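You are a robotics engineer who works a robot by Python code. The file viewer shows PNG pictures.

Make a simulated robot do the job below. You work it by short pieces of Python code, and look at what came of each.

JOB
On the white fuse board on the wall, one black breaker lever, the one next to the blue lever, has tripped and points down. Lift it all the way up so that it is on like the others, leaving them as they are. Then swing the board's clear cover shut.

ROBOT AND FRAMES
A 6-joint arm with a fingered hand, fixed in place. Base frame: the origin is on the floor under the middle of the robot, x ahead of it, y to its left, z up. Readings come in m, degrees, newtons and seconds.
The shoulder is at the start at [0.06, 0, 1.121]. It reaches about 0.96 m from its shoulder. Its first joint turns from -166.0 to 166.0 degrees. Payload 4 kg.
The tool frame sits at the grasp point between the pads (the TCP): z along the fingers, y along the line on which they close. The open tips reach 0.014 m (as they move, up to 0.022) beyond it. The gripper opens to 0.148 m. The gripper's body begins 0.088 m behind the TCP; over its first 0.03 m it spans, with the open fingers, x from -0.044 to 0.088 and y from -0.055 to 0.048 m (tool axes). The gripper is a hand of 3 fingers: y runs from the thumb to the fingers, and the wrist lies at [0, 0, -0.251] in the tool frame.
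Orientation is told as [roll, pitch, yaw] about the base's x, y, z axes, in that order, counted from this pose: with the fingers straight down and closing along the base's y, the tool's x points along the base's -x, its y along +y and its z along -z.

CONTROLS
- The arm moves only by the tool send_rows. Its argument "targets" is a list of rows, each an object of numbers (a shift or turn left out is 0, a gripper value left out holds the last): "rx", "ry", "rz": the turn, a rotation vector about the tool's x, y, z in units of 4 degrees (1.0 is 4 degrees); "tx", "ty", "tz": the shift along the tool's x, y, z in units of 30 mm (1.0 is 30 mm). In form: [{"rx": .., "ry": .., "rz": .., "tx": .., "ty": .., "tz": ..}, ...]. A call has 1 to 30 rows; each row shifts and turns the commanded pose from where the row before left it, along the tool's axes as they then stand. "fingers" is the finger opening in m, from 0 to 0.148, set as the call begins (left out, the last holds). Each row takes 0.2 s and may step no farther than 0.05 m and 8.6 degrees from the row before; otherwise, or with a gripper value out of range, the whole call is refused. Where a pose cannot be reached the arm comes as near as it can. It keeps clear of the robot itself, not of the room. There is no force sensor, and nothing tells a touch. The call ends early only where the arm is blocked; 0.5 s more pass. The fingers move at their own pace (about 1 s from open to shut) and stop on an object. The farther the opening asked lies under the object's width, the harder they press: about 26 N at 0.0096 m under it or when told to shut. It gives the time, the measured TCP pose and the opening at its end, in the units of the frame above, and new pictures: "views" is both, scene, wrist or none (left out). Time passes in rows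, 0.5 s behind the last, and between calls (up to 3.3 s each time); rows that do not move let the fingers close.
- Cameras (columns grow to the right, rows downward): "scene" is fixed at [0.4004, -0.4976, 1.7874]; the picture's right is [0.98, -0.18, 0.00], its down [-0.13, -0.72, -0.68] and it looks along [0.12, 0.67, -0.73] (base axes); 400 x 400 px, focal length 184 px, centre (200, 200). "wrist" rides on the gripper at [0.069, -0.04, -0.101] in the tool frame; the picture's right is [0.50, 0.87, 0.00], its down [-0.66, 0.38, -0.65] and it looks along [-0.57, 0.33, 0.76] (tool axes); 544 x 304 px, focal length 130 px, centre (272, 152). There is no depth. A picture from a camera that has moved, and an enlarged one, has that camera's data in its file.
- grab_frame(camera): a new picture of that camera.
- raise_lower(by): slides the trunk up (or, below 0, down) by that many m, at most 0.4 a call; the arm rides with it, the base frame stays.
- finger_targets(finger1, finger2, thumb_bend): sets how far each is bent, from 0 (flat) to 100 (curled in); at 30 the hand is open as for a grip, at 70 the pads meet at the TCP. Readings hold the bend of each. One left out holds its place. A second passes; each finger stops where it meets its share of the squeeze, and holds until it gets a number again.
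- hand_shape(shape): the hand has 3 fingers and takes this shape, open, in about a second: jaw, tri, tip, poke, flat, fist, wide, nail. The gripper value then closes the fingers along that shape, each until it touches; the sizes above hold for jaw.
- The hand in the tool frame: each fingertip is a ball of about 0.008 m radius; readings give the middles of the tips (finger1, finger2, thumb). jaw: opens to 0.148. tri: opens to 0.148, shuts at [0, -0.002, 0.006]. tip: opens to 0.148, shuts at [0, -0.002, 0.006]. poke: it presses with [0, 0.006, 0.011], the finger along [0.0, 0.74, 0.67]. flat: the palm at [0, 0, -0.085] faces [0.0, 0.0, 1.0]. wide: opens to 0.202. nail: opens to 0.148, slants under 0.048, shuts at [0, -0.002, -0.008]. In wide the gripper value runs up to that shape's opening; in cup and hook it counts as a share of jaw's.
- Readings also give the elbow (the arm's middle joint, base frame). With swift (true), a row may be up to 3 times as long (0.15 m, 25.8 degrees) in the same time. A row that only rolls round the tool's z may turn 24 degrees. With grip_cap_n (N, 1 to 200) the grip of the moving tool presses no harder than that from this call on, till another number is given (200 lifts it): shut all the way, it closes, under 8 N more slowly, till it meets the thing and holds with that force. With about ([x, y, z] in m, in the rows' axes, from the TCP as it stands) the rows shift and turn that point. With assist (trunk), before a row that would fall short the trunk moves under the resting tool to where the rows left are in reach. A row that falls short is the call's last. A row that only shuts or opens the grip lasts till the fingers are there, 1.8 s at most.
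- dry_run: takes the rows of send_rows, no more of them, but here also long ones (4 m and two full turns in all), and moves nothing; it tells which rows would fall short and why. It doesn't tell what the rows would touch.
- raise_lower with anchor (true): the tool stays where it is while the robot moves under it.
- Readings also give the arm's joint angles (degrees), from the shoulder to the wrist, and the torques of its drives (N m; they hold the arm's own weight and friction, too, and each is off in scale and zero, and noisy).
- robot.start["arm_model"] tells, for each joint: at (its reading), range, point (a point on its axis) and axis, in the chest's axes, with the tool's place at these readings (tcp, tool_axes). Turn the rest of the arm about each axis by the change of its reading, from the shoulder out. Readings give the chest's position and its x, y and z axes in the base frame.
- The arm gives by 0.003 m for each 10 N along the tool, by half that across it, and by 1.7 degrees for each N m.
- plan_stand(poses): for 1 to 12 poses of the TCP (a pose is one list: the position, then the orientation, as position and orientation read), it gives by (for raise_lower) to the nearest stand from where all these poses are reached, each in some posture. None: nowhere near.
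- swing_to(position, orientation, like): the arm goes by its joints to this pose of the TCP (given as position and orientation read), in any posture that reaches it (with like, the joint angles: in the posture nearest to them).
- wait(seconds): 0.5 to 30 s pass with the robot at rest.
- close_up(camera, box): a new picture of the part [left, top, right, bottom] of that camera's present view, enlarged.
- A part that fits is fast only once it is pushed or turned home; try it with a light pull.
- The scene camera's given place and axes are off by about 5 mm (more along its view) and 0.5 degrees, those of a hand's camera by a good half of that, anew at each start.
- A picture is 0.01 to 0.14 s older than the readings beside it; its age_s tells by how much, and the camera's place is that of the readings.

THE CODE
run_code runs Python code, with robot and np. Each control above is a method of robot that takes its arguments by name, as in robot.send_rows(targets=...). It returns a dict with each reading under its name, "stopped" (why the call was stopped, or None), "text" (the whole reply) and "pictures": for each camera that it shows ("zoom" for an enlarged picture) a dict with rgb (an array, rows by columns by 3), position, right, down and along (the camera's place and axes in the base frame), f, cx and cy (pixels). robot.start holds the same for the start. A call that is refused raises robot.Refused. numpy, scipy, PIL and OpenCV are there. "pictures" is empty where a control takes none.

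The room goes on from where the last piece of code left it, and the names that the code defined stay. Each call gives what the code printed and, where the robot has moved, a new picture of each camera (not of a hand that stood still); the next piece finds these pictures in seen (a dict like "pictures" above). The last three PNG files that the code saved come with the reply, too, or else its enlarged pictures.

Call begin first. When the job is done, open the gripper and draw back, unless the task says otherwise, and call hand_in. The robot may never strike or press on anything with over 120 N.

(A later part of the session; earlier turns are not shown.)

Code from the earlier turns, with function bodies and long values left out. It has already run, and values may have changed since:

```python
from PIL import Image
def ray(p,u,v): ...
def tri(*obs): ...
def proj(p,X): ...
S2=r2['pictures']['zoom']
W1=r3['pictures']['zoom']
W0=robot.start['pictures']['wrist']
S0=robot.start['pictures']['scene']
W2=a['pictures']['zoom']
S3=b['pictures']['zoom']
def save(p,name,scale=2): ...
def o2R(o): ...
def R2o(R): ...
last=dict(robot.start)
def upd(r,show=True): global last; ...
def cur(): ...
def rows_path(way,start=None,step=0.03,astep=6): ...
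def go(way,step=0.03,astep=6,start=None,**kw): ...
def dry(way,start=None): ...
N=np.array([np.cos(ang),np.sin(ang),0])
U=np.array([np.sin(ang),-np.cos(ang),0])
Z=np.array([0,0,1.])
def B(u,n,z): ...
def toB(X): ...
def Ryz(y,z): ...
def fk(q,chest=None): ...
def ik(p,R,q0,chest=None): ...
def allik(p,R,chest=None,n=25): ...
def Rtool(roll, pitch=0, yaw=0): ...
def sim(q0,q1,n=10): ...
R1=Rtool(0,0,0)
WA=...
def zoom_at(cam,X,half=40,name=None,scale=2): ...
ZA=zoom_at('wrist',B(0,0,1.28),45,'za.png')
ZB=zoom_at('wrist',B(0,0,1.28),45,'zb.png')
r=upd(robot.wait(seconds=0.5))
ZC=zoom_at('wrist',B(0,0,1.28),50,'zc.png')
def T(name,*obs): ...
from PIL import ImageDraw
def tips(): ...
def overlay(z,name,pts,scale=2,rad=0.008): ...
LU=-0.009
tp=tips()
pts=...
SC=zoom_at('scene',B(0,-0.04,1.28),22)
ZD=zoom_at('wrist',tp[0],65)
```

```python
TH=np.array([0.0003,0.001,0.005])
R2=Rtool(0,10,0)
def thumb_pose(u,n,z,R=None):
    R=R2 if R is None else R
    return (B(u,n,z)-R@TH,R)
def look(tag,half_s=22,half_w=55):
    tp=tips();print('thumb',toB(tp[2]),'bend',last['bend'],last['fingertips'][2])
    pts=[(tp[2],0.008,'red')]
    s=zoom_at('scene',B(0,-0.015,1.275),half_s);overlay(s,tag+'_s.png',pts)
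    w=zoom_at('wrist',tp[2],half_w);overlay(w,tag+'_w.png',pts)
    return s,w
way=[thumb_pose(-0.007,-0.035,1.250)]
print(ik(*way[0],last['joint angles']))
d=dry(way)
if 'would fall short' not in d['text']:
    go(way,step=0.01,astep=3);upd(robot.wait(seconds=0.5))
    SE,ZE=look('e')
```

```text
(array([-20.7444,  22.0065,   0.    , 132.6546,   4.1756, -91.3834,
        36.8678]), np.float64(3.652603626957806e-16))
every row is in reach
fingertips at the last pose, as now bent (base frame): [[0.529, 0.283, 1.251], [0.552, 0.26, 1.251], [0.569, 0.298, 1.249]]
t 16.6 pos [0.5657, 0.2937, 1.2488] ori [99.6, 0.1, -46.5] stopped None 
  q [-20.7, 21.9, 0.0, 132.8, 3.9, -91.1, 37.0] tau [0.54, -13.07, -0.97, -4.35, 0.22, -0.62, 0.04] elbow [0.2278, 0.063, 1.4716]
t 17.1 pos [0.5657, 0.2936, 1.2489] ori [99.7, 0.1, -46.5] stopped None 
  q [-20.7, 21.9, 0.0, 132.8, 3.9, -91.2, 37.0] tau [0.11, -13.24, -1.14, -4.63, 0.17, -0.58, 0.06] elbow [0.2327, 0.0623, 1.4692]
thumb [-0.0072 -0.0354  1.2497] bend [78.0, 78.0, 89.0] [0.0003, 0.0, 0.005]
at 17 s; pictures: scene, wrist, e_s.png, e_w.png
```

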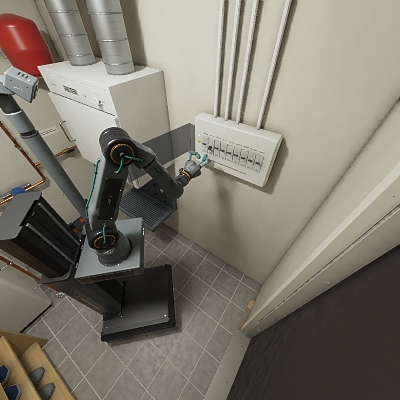

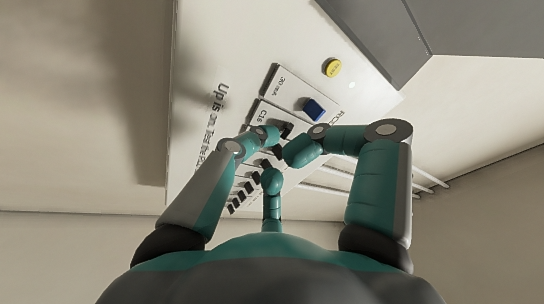

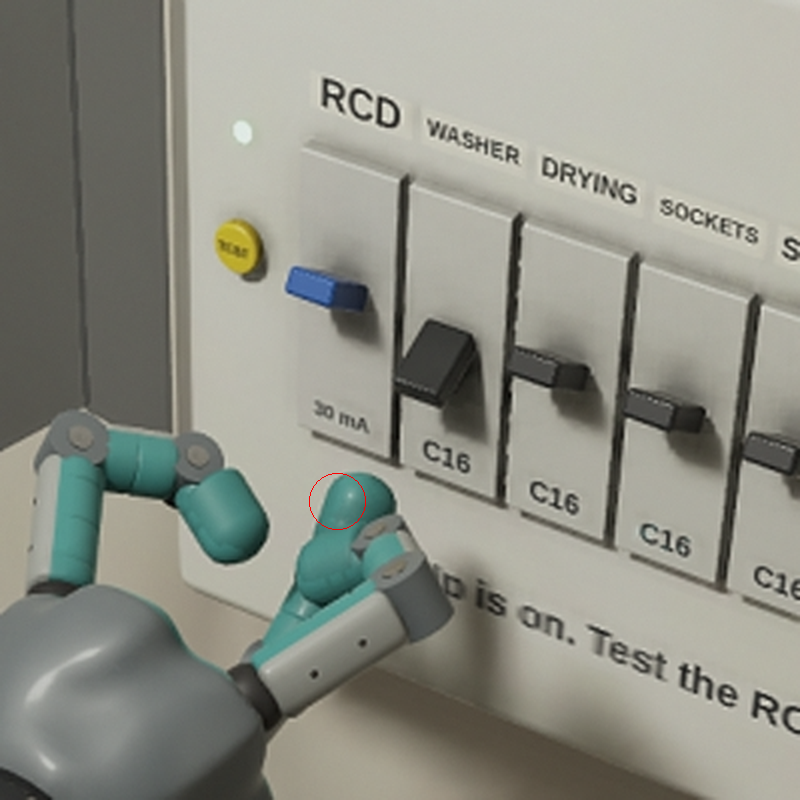

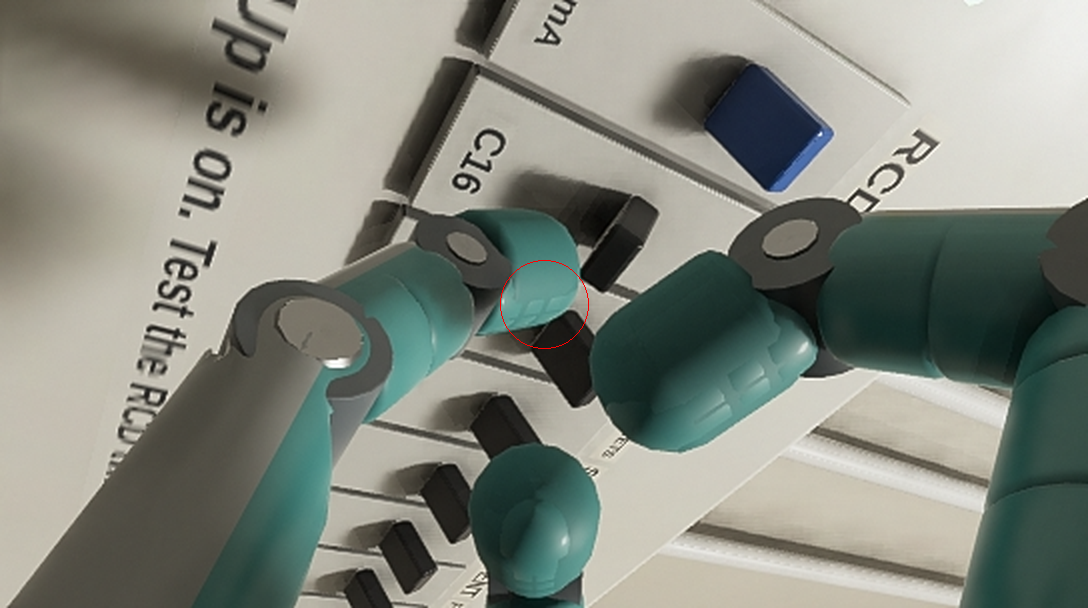

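```python
P={}
P['m2bl']=T('mod2 bot left',(ZA,398,-3),(ZC,397,50),(ZE,476,66))
P['m2br']=T('mod2 bot right',(ZA,315,188),(ZB,232,151),(ZC,325,205),(ZE,412,196))
P['m2tl']=T('mod2 top left',(ZA,782,287),(ZB,832,284),(ZC,768,290))
P['m1tl']=T('mod1 top left',(ZA,933,90),(ZC,907,130),(ZE,911,103))
P['tul']=T('trip tip upper left',(ZA,577,213),(ZB,503,143),(ZC,566,262),(ZE,645,238))
P['tur']=T('trip tip upper right',(ZA,530,298),(ZB,476,266),(ZC,528,323),(ZE,606,292))
obsS={'m2bl':(399,460),'m2br':(497,497),'m2tl':(411,188),'m1tl':(303,150),'tul':(394,378),'tur':(436,393)}
off=[]
for k,v in obsS.items():
    off.append(np.array(v)/2-proj(SE,P[k]));print(k,off[-1]*2)
off=np.mean(off,0)
SEc=dict(SE);SEc['cx']=SE['cx']+off[0];SEc['cy']=SE['cy']+off[1]
X=T('thumb visual centre',(SEc,361,508),(ZE,528,272))
p,R=cur();print('in tool',R.T@(X-p))
X=T('f1 visual centre',(SEc,234,527),(ZE,660,385));print('in tool',R.T@(X-p))
X=T('f2 visual centre',(SEc,332,570),(ZE,535,510));print('in tool',R.T@(X-p))
```

```text
mod2 bot left [-0.0262  0.0085  1.2315] [0.0005, 0.0004, 0.0008]
mod2 bot right [0.0067 0.0068 1.2309] [0.0007, 0.0017, 0.0005, 0.0007]
mod2 top left [-0.0259  0.0024  1.3201] [0.0008, 0.0005, 0.0004]
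mod1 top left [-0.0632  0.0062  1.3216] [0.0013, 0.0002, 0.0011]
trip tip upper left [-0.0164 -0.0146  1.2731] [0.0011, 0.0008, 0.0009, 0.0008]
trip tip upper right [-0.0014 -0.0149  1.2735] [0.0007, 0.0008, 0.0007, 0.0006]
m2bl [29.7434 -5.3192]
m2br [38.9365 -9.6805]
m2tl [ 45.4157 -10.1885]
m1tl [38.3621  2.098 ]
tul [39.6433 -8.2195]
tur [38.3258 -9.5232]
thumb visual centre [-0.0124 -0.0352  1.2433] [0.0001, 0.0001]
in tool [ 0.0055 -0.0064  0.0041]
f1 visual centre [-0.0281 -0.0729  1.2498] [0.0014, 0.0014]
in tool [ 0.0213  0.0063 -0.032 ]
f2 visual centre [ 0.0042 -0.0719  1.2489] [0.0006, 0.0006]
in tool [-0.011   0.0053 -0.0312]
at 17 s; pictures: none, as the robot has not moved
```

```python
go([thumb_pose(-0.0045,-0.011,1.249)],step=0.005,astep=3);upd(robot.wait(seconds=0.5))
SF,ZF=look('f')
```

```text
t 18.5 pos [0.5847, 0.3101, 1.246] ori [100.2, 0.4, -46.5] stopped None 
  q [-22.0, 24.8, 0.0, 128.4, 4.6, -89.7, 36.7] tau [0.42, -13.79, -1.13, -4.96, 0.1, -0.56, 0.04] elbow [0.2445, 0.0752, 1.4591]
t 19.0 pos [0.5848, 0.3099, 1.246] ori [100.2, 0.4, -46.5] stopped None 
  q [-22.0, 24.8, 0.0, 128.4, 4.6, -89.6, 36.6] tau [0.29, -14.69, -1.02, -4.61, 0.17, -0.6, 0.07] elbow [0.2445, 0.0746, 1.4637]
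thumb [-0.0059 -0.0103  1.2469] bend [78.0, 78.0, 89.0] [0.0003, 0.0, 0.005]
at 19 s; pictures: scene, wrist, f_s.png, f_w.png
```

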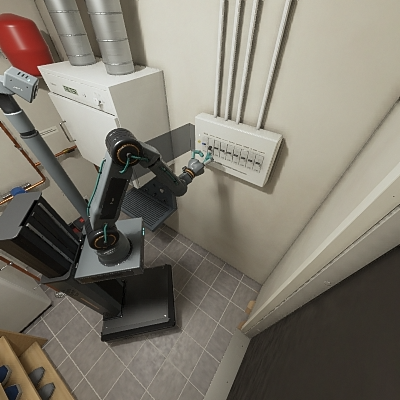

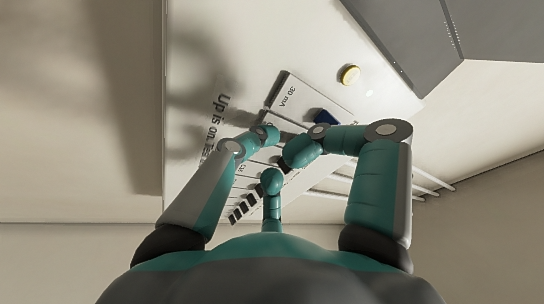

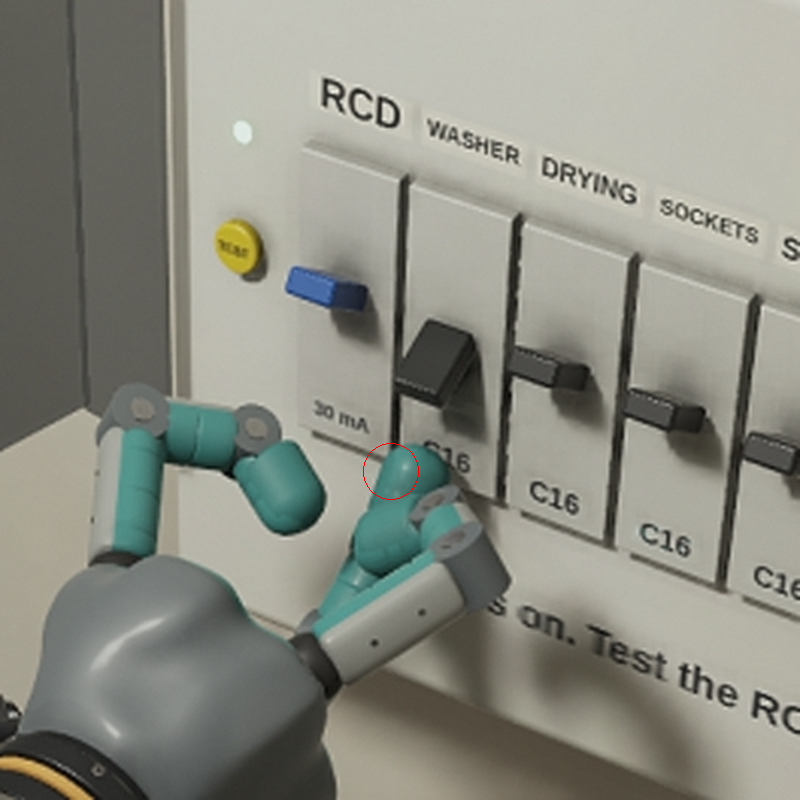

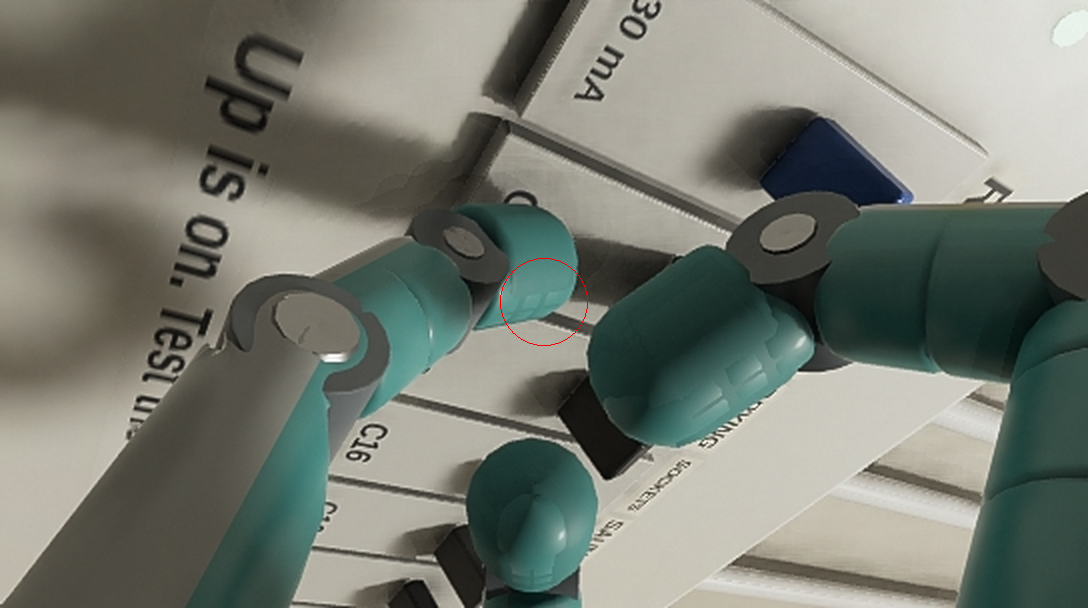

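```python
for z in (1.258,1.265,1.272):
    go([thumb_pose(-0.0045,-0.011,z)],step=0.003,astep=3)
    print('   thumb',toB(tips()[2]),last['bend'],last['fingertips'][2])
SG,ZG=look('g')
```

```text
t 20.1 pos [0.5865, 0.3068, 1.2557] ori [99.8, 0.0, -46.4] stopped None 
  q [-21.6, 23.1, 0.0, 127.9, 2.7, -86.6, 36.2] tau [0.22, -14.24, -0.97, -5.1, 0.11, -0.55, 0.02] elbow [0.2345, 0.0682, 1.4658]
   thumb [-0.0025 -0.0112  1.2566] [78.0, 78.0, 89.0] [0.0003, 0.0, 0.005]
t 21.2 pos [0.5839, 0.3082, 1.2639] ori [100.0, -0.3, -47.0] stopped None 
  q [-22.3, 22.1, 0.0, 128.0, 3.3, -85.5, 35.2] tau [-0.3, -14.79, -1.11, -5.73, 0.1, -0.81, 0.08] elbow [0.2291, 0.0685, 1.4711]
   thumb [-0.005  -0.0114  1.2635] [78.0, 78.0, 89.0] [0.0001, -0.0014, 0.0055]
t 22.3 pos [0.5865, 0.3116, 1.2698] ori [100.5, 0.0, -46.5] stopped None 
  q [-22.0, 21.7, 0.0, 127.1, 2.1, -84.7, 36.0] tau [0.42, -14.57, -0.99, -6.07, 0.29, -0.68, 0.06] elbow [0.2287, 0.0673, 1.4717]
   thumb [-0.0057 -0.0068  1.2709] [78.0, 78.0, 90.0] [0.0, 0.0, 0.0061]
thumb [-0.0057 -0.0068  1.2709] bend [78.0, 78.0, 90.0] [0.0, 0.0, 0.0061]
at 23 s; pictures: scene, wrist, g_s.png, g_w.png
```

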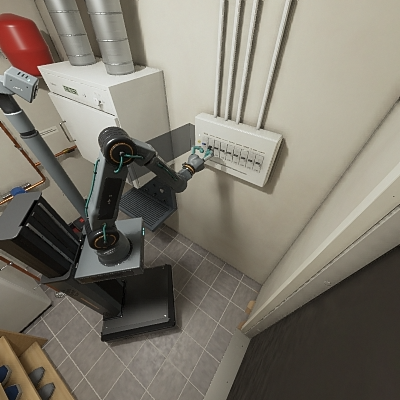

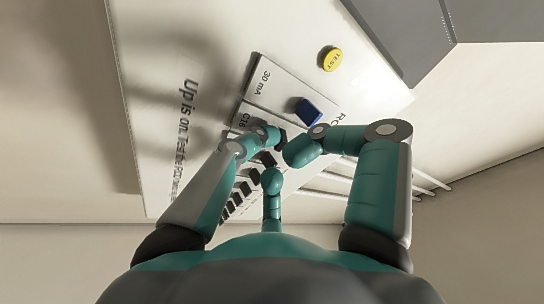

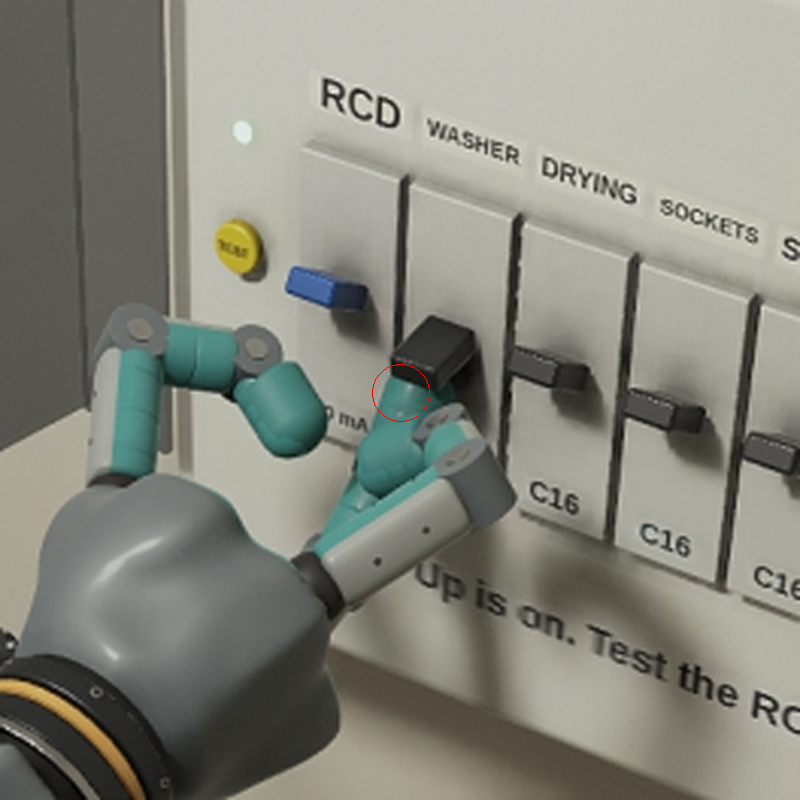

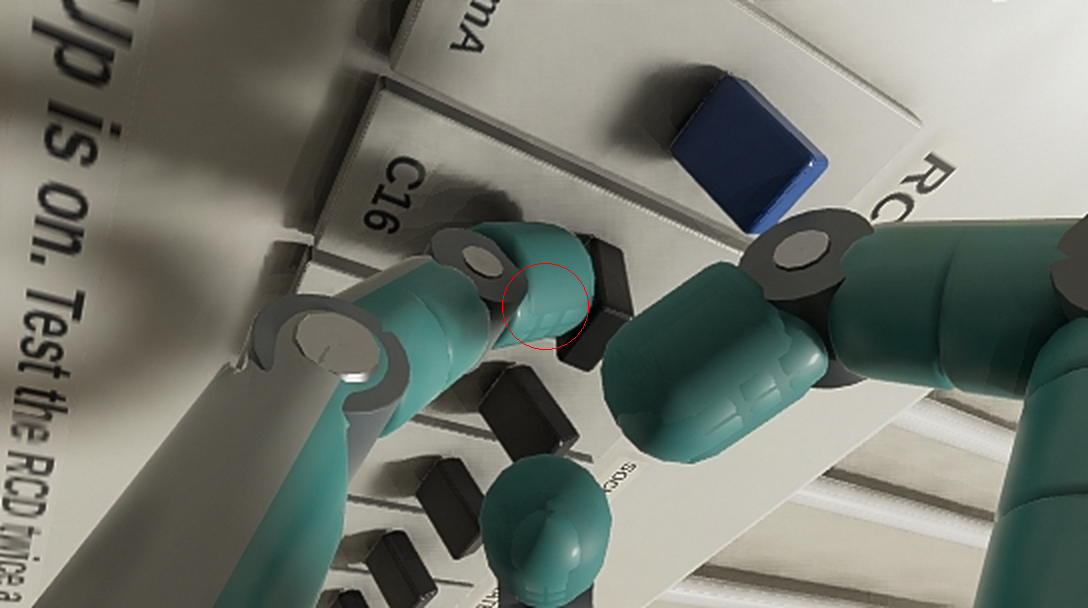

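```python
go([thumb_pose(-0.005,-0.011,1.280)],step=0.003,astep=3)
print('   thumb',toB(tips()[2]),last['bend'],last['fingertips'][2])
SH,ZH=look('h')
```

```text
t 23.6 pos [0.5844, 0.3072, 1.2783] ori [99.7, -0.1, -46.6] stopped None 
  q [-21.6, 20.1, 0.0, 127.0, 0.4, -81.9, 35.9] tau [0.55, -13.72, -1.25, -5.03, 0.12, -0.54, 0.11] elbow [0.217, 0.0652, 1.4772]
   thumb [-0.0039 -0.0114  1.2793] [78.0, 78.0, 90.0] [0.0, 0.0, 0.0061]
thumb [-0.0039 -0.0114  1.2793] bend [78.0, 78.0, 90.0] [0.0, 0.0, 0.0061]
at 24 s; pictures: scene, wrist, h_s.png, h_w.png
```

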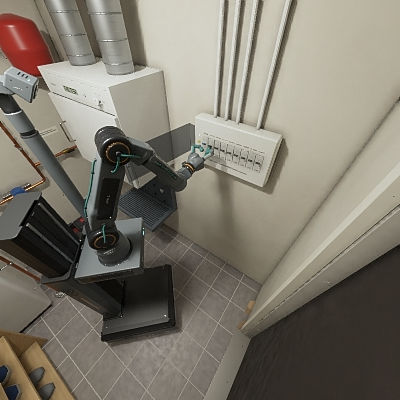

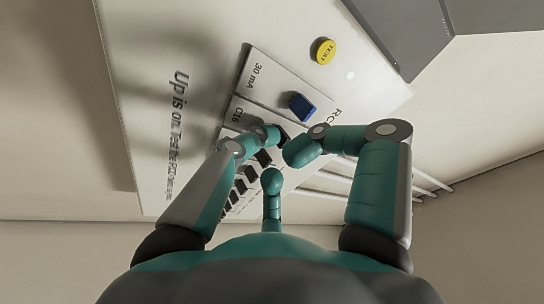

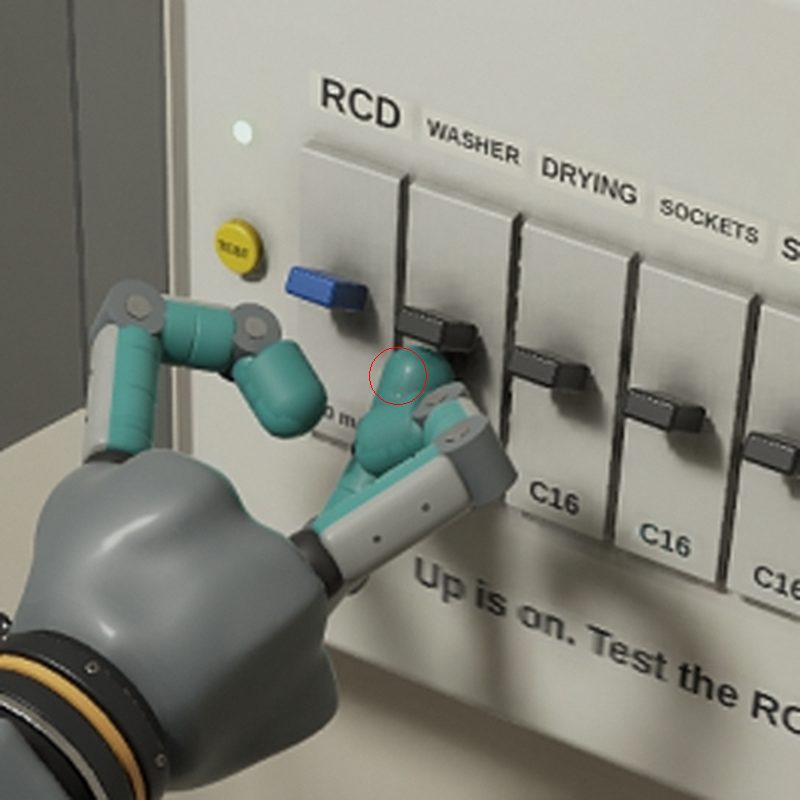

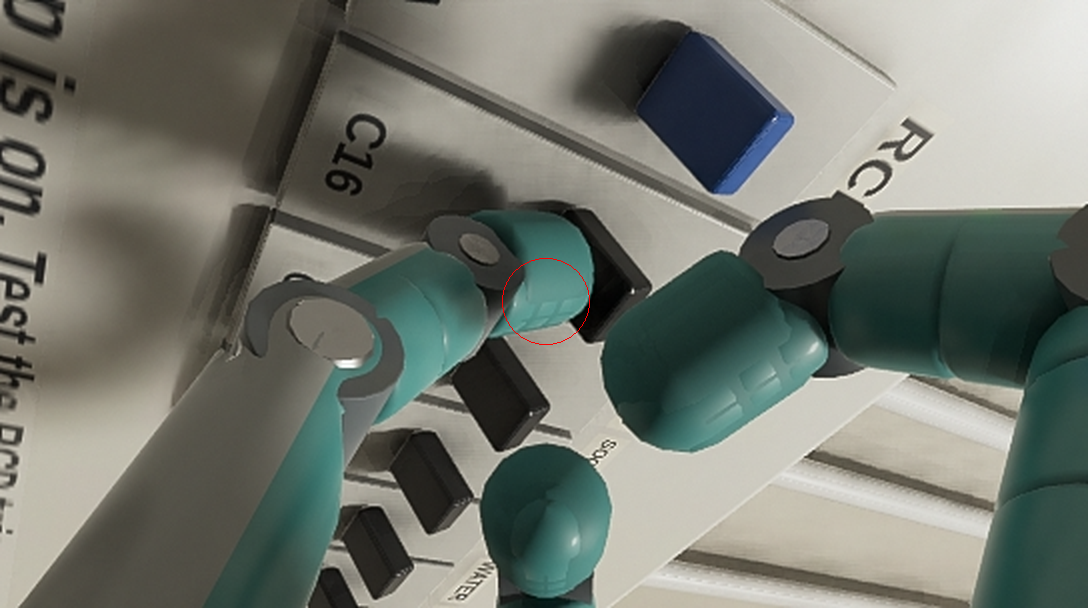

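```python
go([thumb_pose(-0.005,-0.04,1.277)],step=0.008,astep=3)
go([(B(0.05,-0.09,1.33),Rtool(0,0,0))],step=0.02,astep=3);upd(robot.wait(seconds=1.5))
ZI=zoom_at('wrist',B(0.02,0,1.28),70,'i_w.png')
SI=zoom_at('scene',B(0.1,0,1.28),45,'i_s.png')
WI=robot.grab_frame(camera='wrist')['pictures']['wrist']
```

```text
t 24.8 pos [0.5628, 0.2897, 1.2738] ori [100.1, 0.2, -46.5] stopped None 
  q [-20.1, 18.1, 0.0, 132.3, 1.2, -86.6, 37.3] tau [0.1, -12.54, -1.06, -4.65, 0.27, -0.68, 0.11] elbow [0.2072, 0.0533, 1.4815]
t 27.2 pos [0.5669, 0.2173, 1.3322] ori [90.0, -0.2, -46.7] stopped None 
  q [-7.8, 4.5, 0.0, 126.7, -30.9, -61.2, 49.9] tau [-0.09, -8.77, -1.05, -6.33, 0.52, -0.57, 0.02] elbow [0.1272, 0.0102, 1.5088]
t 28.7 pos [0.5671, 0.2174, 1.3319] ori [90.0, -0.2, -46.7] stopped None 
  q [-7.8, 4.6, 0.0, 126.7, -30.8, -61.2, 49.9] tau [0.26, -9.36, -1.01, -6.27, 0.46, -0.46, 0.07] elbow [0.1272, 0.0102, 1.5088]
at 29 s; pictures: scene, wrist, i_w.png, i_s.png
```

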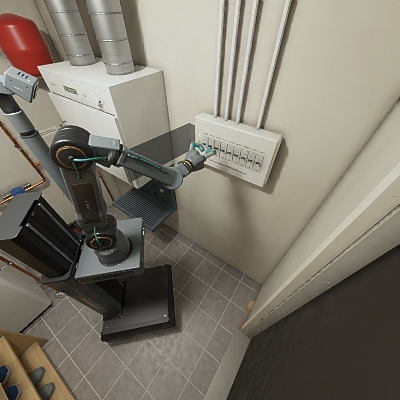

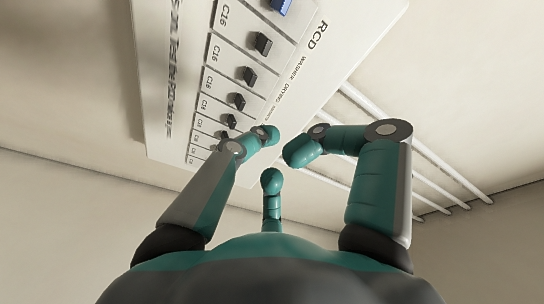

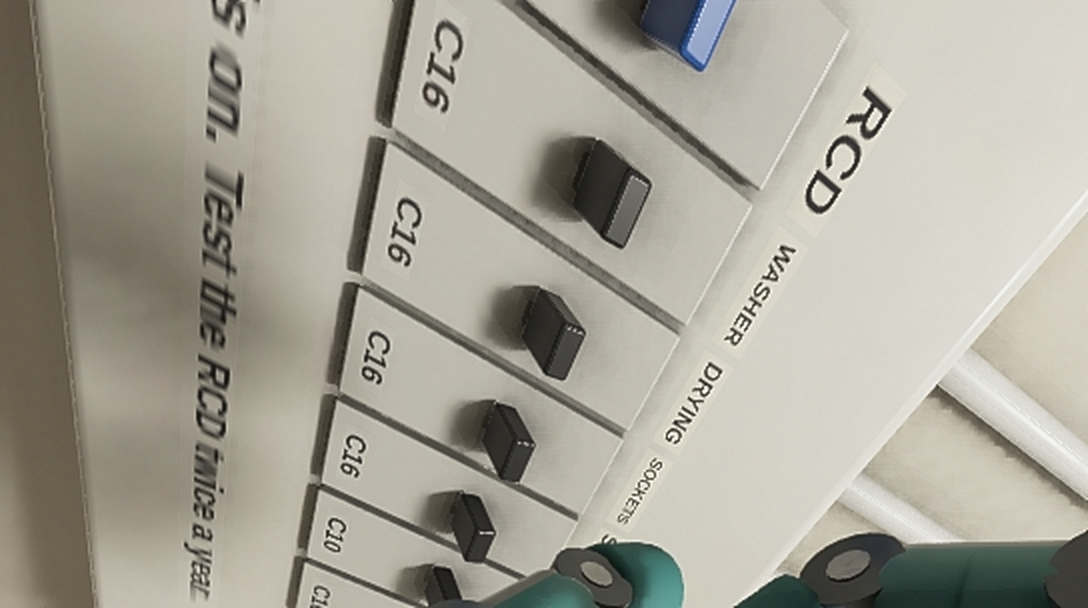

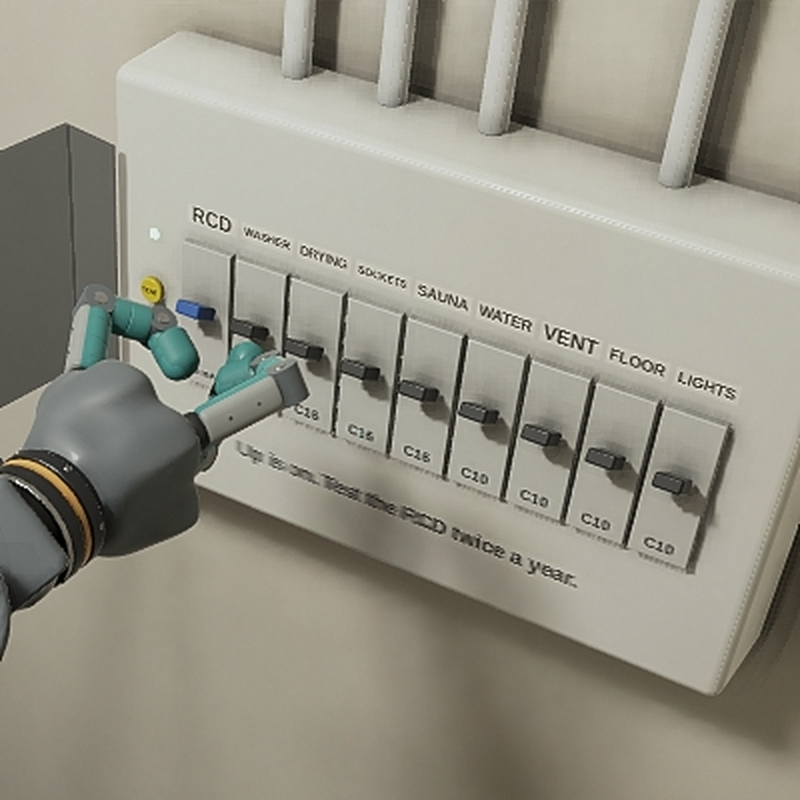

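```python
def corr(S):
    S=dict(S);k=S['f']/SE['f'];S['cx']+=off[0]*k;S['cy']+=off[1]*k;return S
S3c=corr(S3);S0c=corr(S0);S2c=corr(S2)
def T1(name,*obs):
    X,e=tri(*obs);print(name,toB(X),e);return X
T1('hinge top',(S3c,343,82),(WA,410,32))
T1('outer top',(S3c,319,71),(W1,427,222))
T1('outer bot',(S3c,323,181),(W1,408,78))
T1('free top',(S3c,33,193),(W2,328,73))
T1('free flange top',(S3c,53,210),(W2,138,96))
T1('knob',(S3c,69,238),(W2,347,181))
T1('boiler bottom front right',(S3c,119,331),(W0,327,66))
T1('boiler bottom back right',(S3c,258,230),(W0,326,143))
bz=robot.close_up(camera='scene',box=[30,40,190,200])['pictures']['zoom'];save(bz,'bz.png')
H=np.array([-0.104,0.012])
def cov(th,r,o,z):
    t=np.radians(th);d=np.array([np.cos(t),-np.sin(t)]);oo=np.array([-np.sin(t),-np.cos(t)])
    x=H+r*d+o*oo;return B(x[0],x[1],z)
def pushdir(th): t=np.radians(th);return np.sin(t)*U+np.cos(t)*N
THO=np.array([0,-0.082,0.006])
def sweep_pose(th,r=0.32,o=0.05,z=1.33):
    R=Ryz(pushdir(th),-Z);return cov(th,r,o,z)-R@THO,R
for th,z in ((103,1.41),(103,1.33),(80,1.33),(60,1.33),(40,1.33),(44,1.41)):
    p,R=sweep_pose(th,z=z);print(th,z,toB(p),[ (s.round(0),toB(fk(s)[2][3]).round(2)) for s in allik(p,R,n=12) if s[3]>0 and abs(s[1])<80])
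```

```text
hinge top [-0.1072  0.0016  1.366 ] [0.0035, 0.0035]
outer top [-0.1441  0.0047  1.3677] [0.0003, 0.0003]
outer bot [-0.1407 -0.003   1.2123] [0.0008, 0.0008]
free top [-0.1992 -0.3911  1.3728] [0.0041, 0.0041]
free flange top [-0.1599 -0.397   1.3714] [0.0039, 0.0039]
knob [-0.2116 -0.365   1.2962] [0.0044, 0.0044]
boiler bottom front right [-0.3434 -0.2745  1.0104] [0.0067, 0.0067]
boiler bottom back right [-0.3573  0.0652  0.9983] [0.0006, 0.0006]
103 1.41 [-0.1448 -0.307   1.416 ] [(array([ -44.,   -1.,    0.,   69., -121., -147.,  -17.]), array([-0.14, -0.58,  1.51])), (array([-44.,  -1.,   0.,  69., -59., 147.,  44.]), array([-0.14, -0.58,  1.51]))]
103 1.33 [-0.1448 -0.307   1.336 ] [(array([ -44.,   -6.,    0.,   90., -140., -119.,  -36.]), array([-0.14, -0.61,  1.51])), (array([-44.,  -6.,   0.,  90., -40., 119.,  63.]), array([-0.14, -0.61,  1.51]))]
80 1.33 [-0.0169 -0.2976  1.336 ] [(array([-22.,  -1.,   0.,  85., -40., 119.,  18.]), array([-0.13, -0.58,  1.51])), (array([ -22.,   -1.,    0.,   85., -140., -119.,  -81.]), array([-0.13, -0.58,  1.51]))]
60 1.33 [ 0.0837 -0.2491  1.336 ] [(array([-11.,  13.,   0.,  67., -44., 125., -16.]), array([-0.08, -0.5 ,  1.49])), (array([ -11.,   13.,    0.,   67., -136., -125., -108.]), array([-0.08, -0.5 ,  1.49]))]
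40 1.33 [ 0.1617 -0.1692  1.336 ] []
44 1.41 [ 0.1484 -0.1873  1.416 ] []
at 29 s; pictures: bz.png
```

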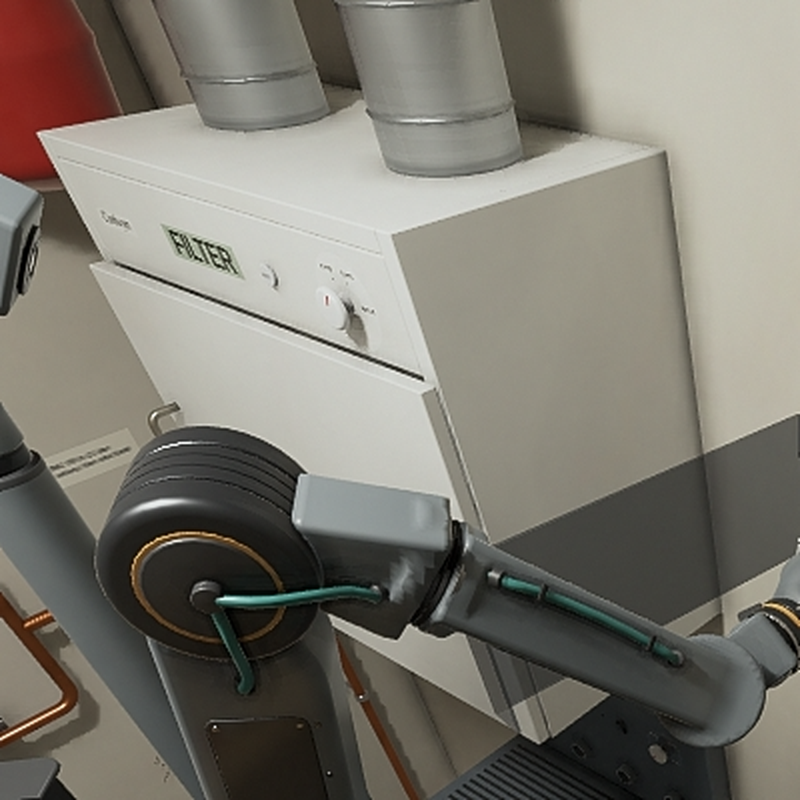

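```python
H=np.array([-0.104,0.008])
def Rc(th,tilt):
    t=np.radians(tilt);pd=pushdir(th)
    return Ryz(np.cos(t)*pd+np.sin(t)*Z,np.sin(t)*pd-np.cos(t)*Z)
def sweep_pose(th,tilt,r=0.32,o=0.05,z=1.335,tip=THO):
    R=Rc(th,tilt);return cov(th,r,o,z)-R@tip,R
def tl(th): return float(np.interp(th,[25,85],[35,0]))
for qq in ([-44,-1,0,69,-121,-147,-17],[-44,-1,0,69,-59,147,44]):
    q=np.array(qq,float);print('branch')
    for th,z in [(103,1.41),(103,1.335)]+[(t,1.335) for t in range(95,20,-10)]:
        p,R=sweep_pose(th,tl(th),z=z);q,e=ik(p,R,q);pts=fk(q)[2]
        print(th,z,q.round(0),round(e,4),'wr',toB(pts[5]).round(2),'el',toB(pts[3]).round(2),'f1',toB(p+R@[0.071,0.041,0.006]).round(3))
    for th,ti,o in [(25,35,0.09),(25,50,0.09),(25,60,0.09),(25,70,0.09),(12,70,0.05),(0,70,0.05)]:
        p,R=sweep_pose(th,ti,r=0.33,o=o,z=1.32,tip=TH);q,e=ik(p,R,q);pts=fk(q)[2]
        print('  s2',th,ti,q.round(0),round(e,4),'wr',toB(pts[5]).round(2),'el',toB(pts[3]).round(2))
```

```text
branch
103 1.41 [ -44.   -2.    0.   70. -121. -147.  -17.] 0.0 wr [-0.14 -0.31  1.67] el [-0.14 -0.59  1.51] f1 [-0.089 -0.251  1.41 ]
103 1.335 [ -44.   -6.    0.   89. -139. -120.  -35.] 0.0 wr [-0.14 -0.31  1.59] el [-0.14 -0.62  1.51] f1 [-0.089 -0.251  1.335]
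95 1.335 [ -35.   -6.    0.   89. -139. -120.  -52.] 0.0 wr [-0.1  -0.31  1.59] el [-0.14 -0.62  1.51] f1 [-0.053 -0.246  1.335]
85 1.335 [ -26.   -4.    0.   86. -139. -120.  -72.] 0.0 wr [-0.04 -0.31  1.59] el [-0.14 -0.6   1.51] f1 [-0.01  -0.234  1.335]
75 1.335 [ -21.   -1.    0.   82. -145. -117.  -88.] 0.0 wr [-0.02 -0.3   1.6 ] el [-0.13 -0.58  1.51] f1 [ 0.03  -0.214  1.348]
65 1.335 [ -18.    2.    0.   78. -151. -111. -105.] 0.0 wr [ 0.01 -0.29  1.6 ] el [-0.12 -0.56  1.51] f1 [ 0.065 -0.188  1.36 ]
55 1.335 [ -15.    5.    0.   74. -156. -103. -122.] 0.0 wr [ 0.04 -0.28  1.6 ] el [-0.1  -0.54  1.51] f1 [ 0.094 -0.157  1.372]
45 1.335 [ -12.    9.    0.   69. -157.  -95. -138.] 0.0 wr [ 0.07 -0.27  1.6 ] el [-0.09 -0.52  1.5 ] f1 [ 0.117 -0.124  1.384]
35 1.335 [  -9.   13.    0.   64. -155.  -87. -154.] 0.0 wr [ 0.1  -0.26  1.6 ] el [-0.07 -0.5   1.49] f1 [ 0.133 -0.088  1.395]
25 1.335 [  -7.   19.    0.   57. -149.  -83. -168.] 0.0 wr [ 0.13 -0.25  1.59] el [-0.04 -0.48  1.48] f1 [ 0.143 -0.051  1.406]
  s2 25 35 [  -1.    0.    0.   94. -151.  -62. -185.] 0.0 wr [ 0.09 -0.35  1.53] el [-0.11 -0.58  1.51]
  s2 25 50 [   1.   -6.    0.  109. -142.  -38. -208.] 0.0 wr [ 0.07 -0.39  1.48] el [-0.15 -0.61  1.51]
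  s2 25 60 [   3.   -9.    0.  118. -117.  -26. -239.] 0.0 wr [ 0.06 -0.41  1.45] el [-0.16 -0.63  1.51]
  s2 25 70 [   4.  -10.    0.  127.  -70.  -25. -286.] 0.0 wr [ 0.06 -0.43  1.41] el [-0.16 -0.63  1.51]
  s2 12 70 [   5.    9.    0.  105.  -80.  -40. -274.] 0.0 wr [ 0.16 -0.34  1.41] el [-0.07 -0.54  1.5 ]
  s2 0 70 [   5.   22.    0.   86.  -86.  -53. -263.] 0.0 wr [ 0.23 -0.28  1.41] el [-0.   -0.49  1.47]
branch
103 1.41 [-44.  -2.   0.  70. -59. 147.  44.] 0.0 wr [-0.14 -0.31  1.67] el [-0.14 -0.59  1.51] f1 [-0.089 -0.251  1.41 ]
103 1.335 [-44.  -6.   0.  89. -41. 120.  63.] 0.0 wr [-0.14 -0.31  1.59] el [-0.14 -0.62  1.51] f1 [-0.089 -0.251  1.335]
95 1.335 [-35.  -6.   0.  89. -41. 120.  46.] 0.0 wr [-0.1  -0.31  1.59] el [-0.14 -0.62  1.51] f1 [-0.053 -0.246  1.335]
85 1.335 [-26.  -4.   0.  86. -41. 120.  26.] 0.0 wr [-0.04 -0.31  1.59] el [-0.14 -0.6   1.51] f1 [-0.01  -0.234  1.335]
75 1.335 [-21.  -1.   0.  82. -44. 117.  13.] 0.0 wr [-0.02 -0.3   1.6 ] el [-0.13 -0.58  1.51] f1 [ 0.03  -0.214  1.348]
65 1.335 [-18.   2.   0.  78. -43. 111.   3.] 0.0 wr [ 0.01 -0.29  1.6 ] el [-0.12 -0.56  1.51] f1 [ 0.065 -0.188  1.36 ]
55 1.335 [-14.   5.   0.  73. -40. 103.  -6.] 0.0 wr [ 0.04 -0.28  1.6 ] el [-0.1  -0.54  1.51] f1 [ 0.094 -0.157  1.372]
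45 1.335 [-12.   9.   0.  69. -34.  95. -15.] 0.0 wr [ 0.07 -0.27  1.6 ] el [-0.09 -0.52  1.5 ] f1 [ 0.117 -0.124  1.384]
35 1.335 [ -9.  13.   0.  64. -26.  88. -25.] 0.0 wr [ 0.1  -0.26  1.6 ] el [-0.07 -0.5   1.49] f1 [ 0.133 -0.088  1.395]
25 1.335 [ -7.  19.   0.  57. -17.  83. -36.] 0.0 wr [ 0.13 -0.25  1.59] el [-0.04 -0.48  1.48] f1 [ 0.143 -0.051  1.406]
  s2 25 35 [ -1.   0.   0.  94.  -5.  62. -38.] 0.0 wr [ 0.1  -0.35  1.53] el [-0.11 -0.58  1.51]
  s2 25 50 [  1.  -6.   0. 109.  19.  38. -47.] 0.0 wr [ 0.07 -0.39  1.48] el [-0.15 -0.61  1.51]
  s2 25 60 [  3.  -9.   0. 118.  50.  26. -72.] 0.0 wr [ 0.06 -0.41  1.45] el [-0.16 -0.63  1.51]
  s2 25 70 [   4.  -10.    0.  127.   97.   26. -119.] 0.0 wr [ 0.06 -0.43  1.41] el [-0.16 -0.63  1.51]
  s2 12 70 [   5.    9.    0.  105.   80.   40. -115.] 0.0 wr [ 0.16 -0.34  1.41] el [-0.07 -0.54  1.5 ]
  s2 0 70 [   5.   22.    0.   86.   66.   53. -111.] 0.0 wr [ 0.23 -0.28  1.41] el [-0.   -0.49  1.47]
at 29 s; pictures: none, as the robot has not moved
```

```python
go([(B(0.10,-0.14,1.45),Rtool(0,0,-10))],step=0.025,astep=4)
pm,Rm=B(0.02,-0.33,1.42),Rc(80,0)
qm,e=ik(pm,Rm,[-20,0,0,70,-59,147,20]);print(qm,e)
sim(last['joint angles'],qm)
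```

```text
t 30.5 pos [0.5713, 0.1471, 1.4497] ori [89.7, -0.1, -56.7] stopped None 
  q [-1.7, -6.3, 0.0, 115.2, -51.7, -42.0, 67.9] tau [-0.02, -6.85, -1.07, -7.54, 0.6, -0.18, 0.03] elbow [0.0528, 0.0012, 1.5148]
[-13.4156   2.0716   0.      64.321  -62.0126 150.1961 -11.99  ] 3.266251084586295e-16
0.0 tcp [ 0.104 -0.137  1.448] wr [ 0.059 -0.384  1.449] el [-0.145 -0.613  1.515] cam [ 0.018 -0.225  1.408]
0.1 tcp [ 0.162 -0.144  1.455] wr [ 0.061 -0.373  1.472] el [-0.141 -0.609  1.515] cam [ 0.058 -0.211  1.42 ]
0.2 tcp [ 0.21  -0.164  1.458] wr [ 0.061 -0.362  1.495] el [-0.137 -0.605  1.515] cam [ 0.093 -0.209  1.43 ]
0.3 tcp [ 0.243 -0.194  1.456] wr [ 0.06  -0.353  1.519] el [-0.134 -0.6    1.515] cam [ 0.118 -0.216  1.437]
0.4 tcp [ 0.26  -0.23   1.449] wr [ 0.058 -0.346  1.542] el [-0.131 -0.595  1.514] cam [ 0.131 -0.23   1.441]
0.5 tcp [ 0.258 -0.267  1.438] wr [ 0.054 -0.339  1.564] el [-0.128 -0.591  1.514] cam [ 0.131 -0.246  1.445]
0.6 tcp [ 0.237 -0.299  1.425] wr [ 0.049 -0.334  1.587] el [-0.125 -0.586  1.514] cam [ 0.117 -0.261  1.45 ]
0.7 tcp [ 0.2   -0.324  1.414] wr [ 0.043 -0.331  1.609] el [-0.122 -0.58   1.513] cam [ 0.091 -0.272  1.457]
0.8 tcp [ 0.149 -0.338  1.407] wr [ 0.036 -0.329  1.63 ] el [-0.12  -0.575  1.513] cam [ 0.055 -0.277  1.47 ]
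0.9 tcp [ 0.087 -0.339  1.407] wr [ 0.028 -0.329  1.651] el [-0.117 -0.57   1.512] cam [ 0.013 -0.276  1.491]
1.0 tcp [ 0.02 -0.33  1.42] wr [ 0.02  -0.33   1.671] el [-0.115 -0.564  1.511] cam [-0.031 -0.269  1.521]
at 31 s; pictures: scene, wrist
```

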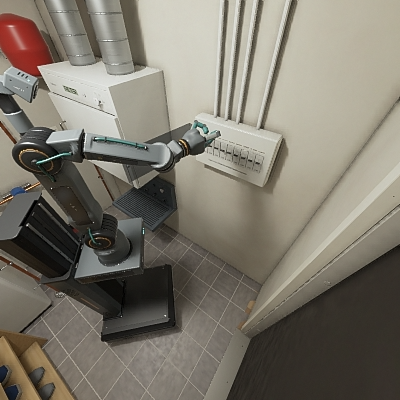

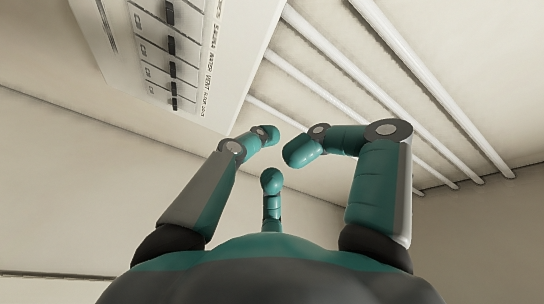

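```python
r=upd(robot.swing_to(position=[float(x) for x in pm],orientation=[float(x) for x in R2o(Rm)],like=[float(x) for x in qm]))
r=upd(robot.hand_shape(shape='jaw'));print(r['fingertips'],r['width'])
WJ=robot.grab_frame(camera='wrist')['pictures']['wrist'];save(WJ,'wj.png')
way=[sweep_pose(102,0,z=1.412)]
d=dry(way)
if 'would fall short' not in d['text']:
    go(way,step=0.02,astep=4);upd(robot.wait(seconds=0.5))
    WK=robot.grab_frame(camera='wrist')['pictures']['wrist']
    pts=[(cov(98,r_,0.04,1.368),0.001,'red') for r_ in np.arange(0,0.42,0.05)]+[(cov(98,0.32,0.04,1.335),0.001,'yellow')]
    overlay(WK,'wk.png',pts)
    SK=zoom_at('scene',cov(98,0.25,0.04,1.36),55);overlay(corr(SK),'sk.png',pts)
```

```text
t 35.7 pos [0.3734, 0.0756, 1.4204] ori [0.0, 0.0, -126.7] stopped None 
  q [-13.4, 2.0, 0.0, 64.8, -61.3, 149.4, -11.2] tau [0.47, -7.32, -1.16, -5.94, 0.05, 0.01, -0.01] elbow [0.1128, 0.0109, 1.5087]
t 36.6 pos [0.3734, 0.0756, 1.4204] ori [0.0, 0.0, -126.7] stopped None 
  q [-13.4, 2.0, 0.0, 64.8, -61.3, 149.4, -11.2] tau [0.1, -7.53, -0.92, -5.72, 0.05, 0.09, 0.06] elbow [0.1128, 0.0109, 1.5087]
[[0.0691, 0.04, 0.0059], [-0.0691, 0.0403, 0.0052], [0.0003, -0.0806, 0.0064]] 0.145
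every row is in reach
fingertips at the last pose, as now bent (base frame): [[0.357, 0.205, 1.412], [0.24, 0.132, 1.412], [0.235, 0.272, 1.411]]
t 38.7 pos [0.2766, 0.2027, 1.4176] ori [0.3, 0.0, -148.5] stopped None 
  q [-43.4, -2.1, 0.0, 69.9, -59.7, 147.0, 42.4] tau [0.56, -6.53, -1.06, -6.01, 0.08, -0.06, 0.07] elbow [0.0765, 0.0177, 1.5165]
t 39.2 pos [0.2768, 0.2026, 1.4177] ori [0.1, 0.0, -148.5] stopped None 
  q [-43.2, -2.1, 0.0, 69.9, -59.5, 146.9, 42.3] tau [0.38, -6.65, -1.12, -5.74, 0.07, 0.0, 0.01] elbow [0.0765, 0.0177, 1.5165]
at 39 s; pictures: scene, wrist, wj.png, wk.png, sk.png
```

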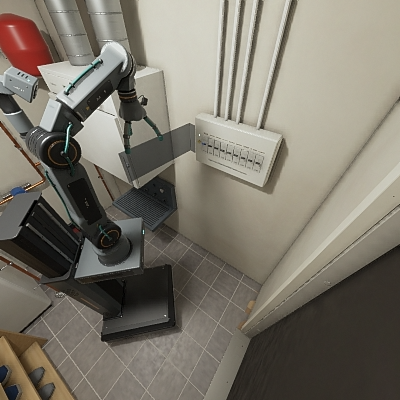

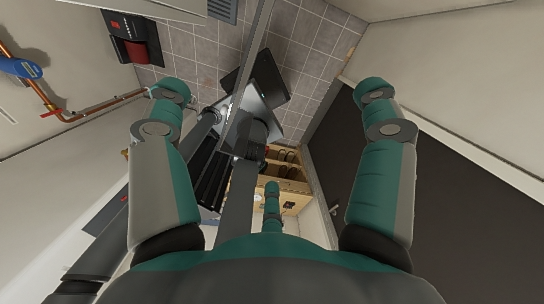

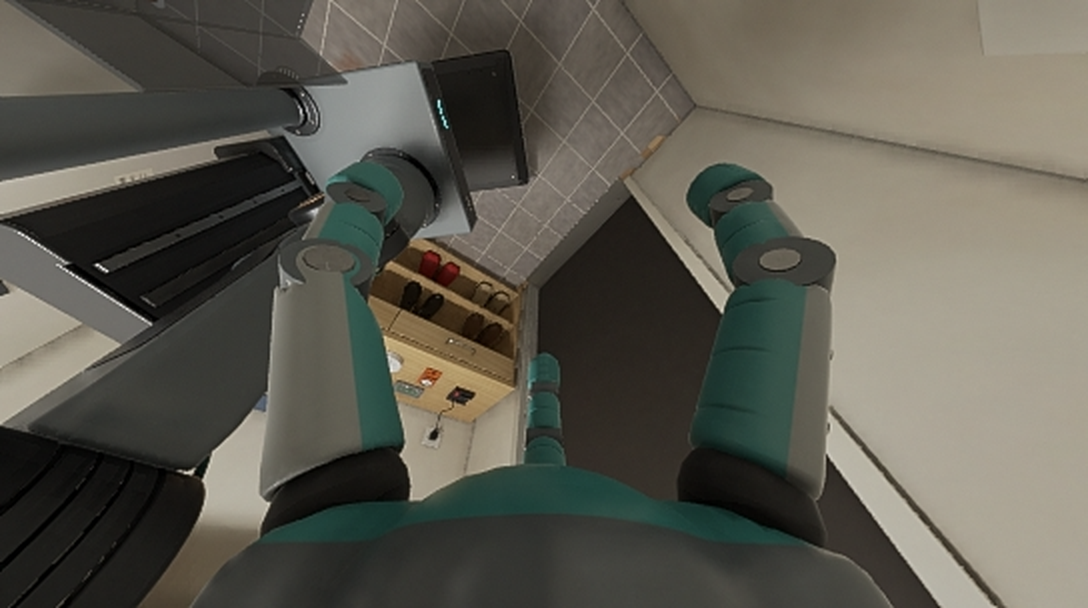

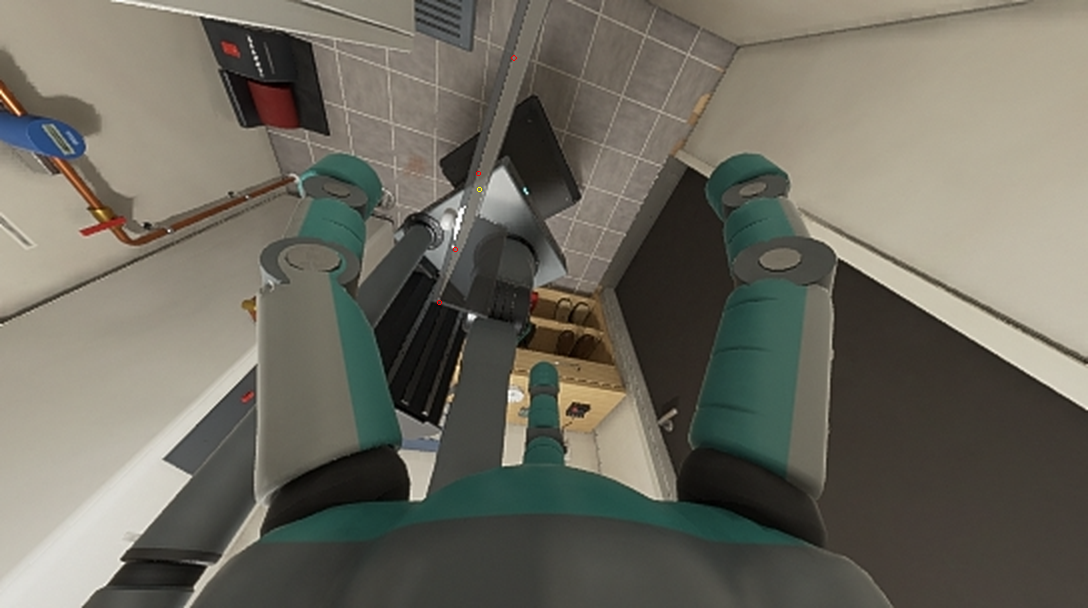

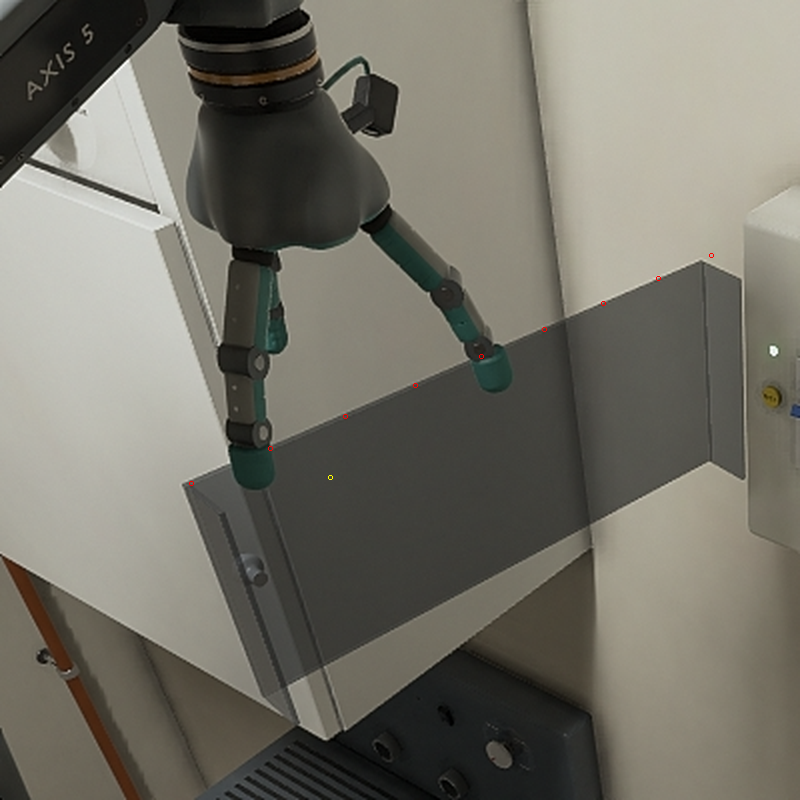

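```python
way=[sweep_pose(102,0,z=1.335)]
d=dry(way+[sweep_pose(t,tl(t)) for t in (95,90,85,80)])
if 'would fall short' not in d['text']:
    go(way,step=0.012)
    go([sweep_pose(t,tl(t)) for t in np.arange(101,79,-1.0)],step=0.012)
    print(last['bend'],last['fingertips'])
    upd(robot.wait(seconds=0.5))
    pts=[(cov(80,r_,0.04,1.368),0.001,'red') for r_ in np.arange(0,0.42,0.05)]
    overlay(robot.grab_frame(camera='wrist')['pictures']['wrist'],'wk.png',pts)
    SK=zoom_at('scene',cov(80,0.25,0.04,1.36),55);overlay(corr(SK),'sk.png',pts)
```

```text
every row is in reach
fingertips at the last pose, as now bent (base frame): [[0.445, 0.154, 1.341], [0.36, 0.04, 1.341], [0.304, 0.17, 1.335]]
t 41.1 pos [0.2794, 0.2035, 1.3396] ori [0.1, 0.0, -148.5] stopped None 
  q [-42.9, -6.5, 0.0, 89.6, -40.8, 119.6, 60.7] tau [0.53, -6.04, -1.04, -6.16, 0.1, -0.05, 0.09] elbow [0.0563, -0.0052, 1.5147]
t 46.0 pos [0.3676, 0.1211, 1.3452] ori [2.6, -0.2, -126.9] stopped None 
  q [-23.2, -2.3, 0.0, 84.1, -43.1, 119.8, 19.0] tau [0.66, -6.65, -0.97, -6.74, -0.06, -0.02, 0.02] elbow [0.0802, 0.0078, 1.5145]
[30.0, 30.0, 30.0] [[0.0707, 0.041, 0.0064], [-0.0708, 0.0411, 0.0064], [0.0006, -0.0827, 0.006]]
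t 46.5 pos [0.3676, 0.1211, 1.3452] ori [2.6, -0.2, -126.9] stopped None 
  q [-23.2, -2.3, 0.0, 84.1, -43.1, 119.7, 19.0] tau [0.08, -7.4, -1.08, -6.36, 0.05, -0.01, 0.1] elbow [0.0802, 0.0078, 1.5145]
at 46 s; pictures: scene, wrist, wk.png, sk.png
```

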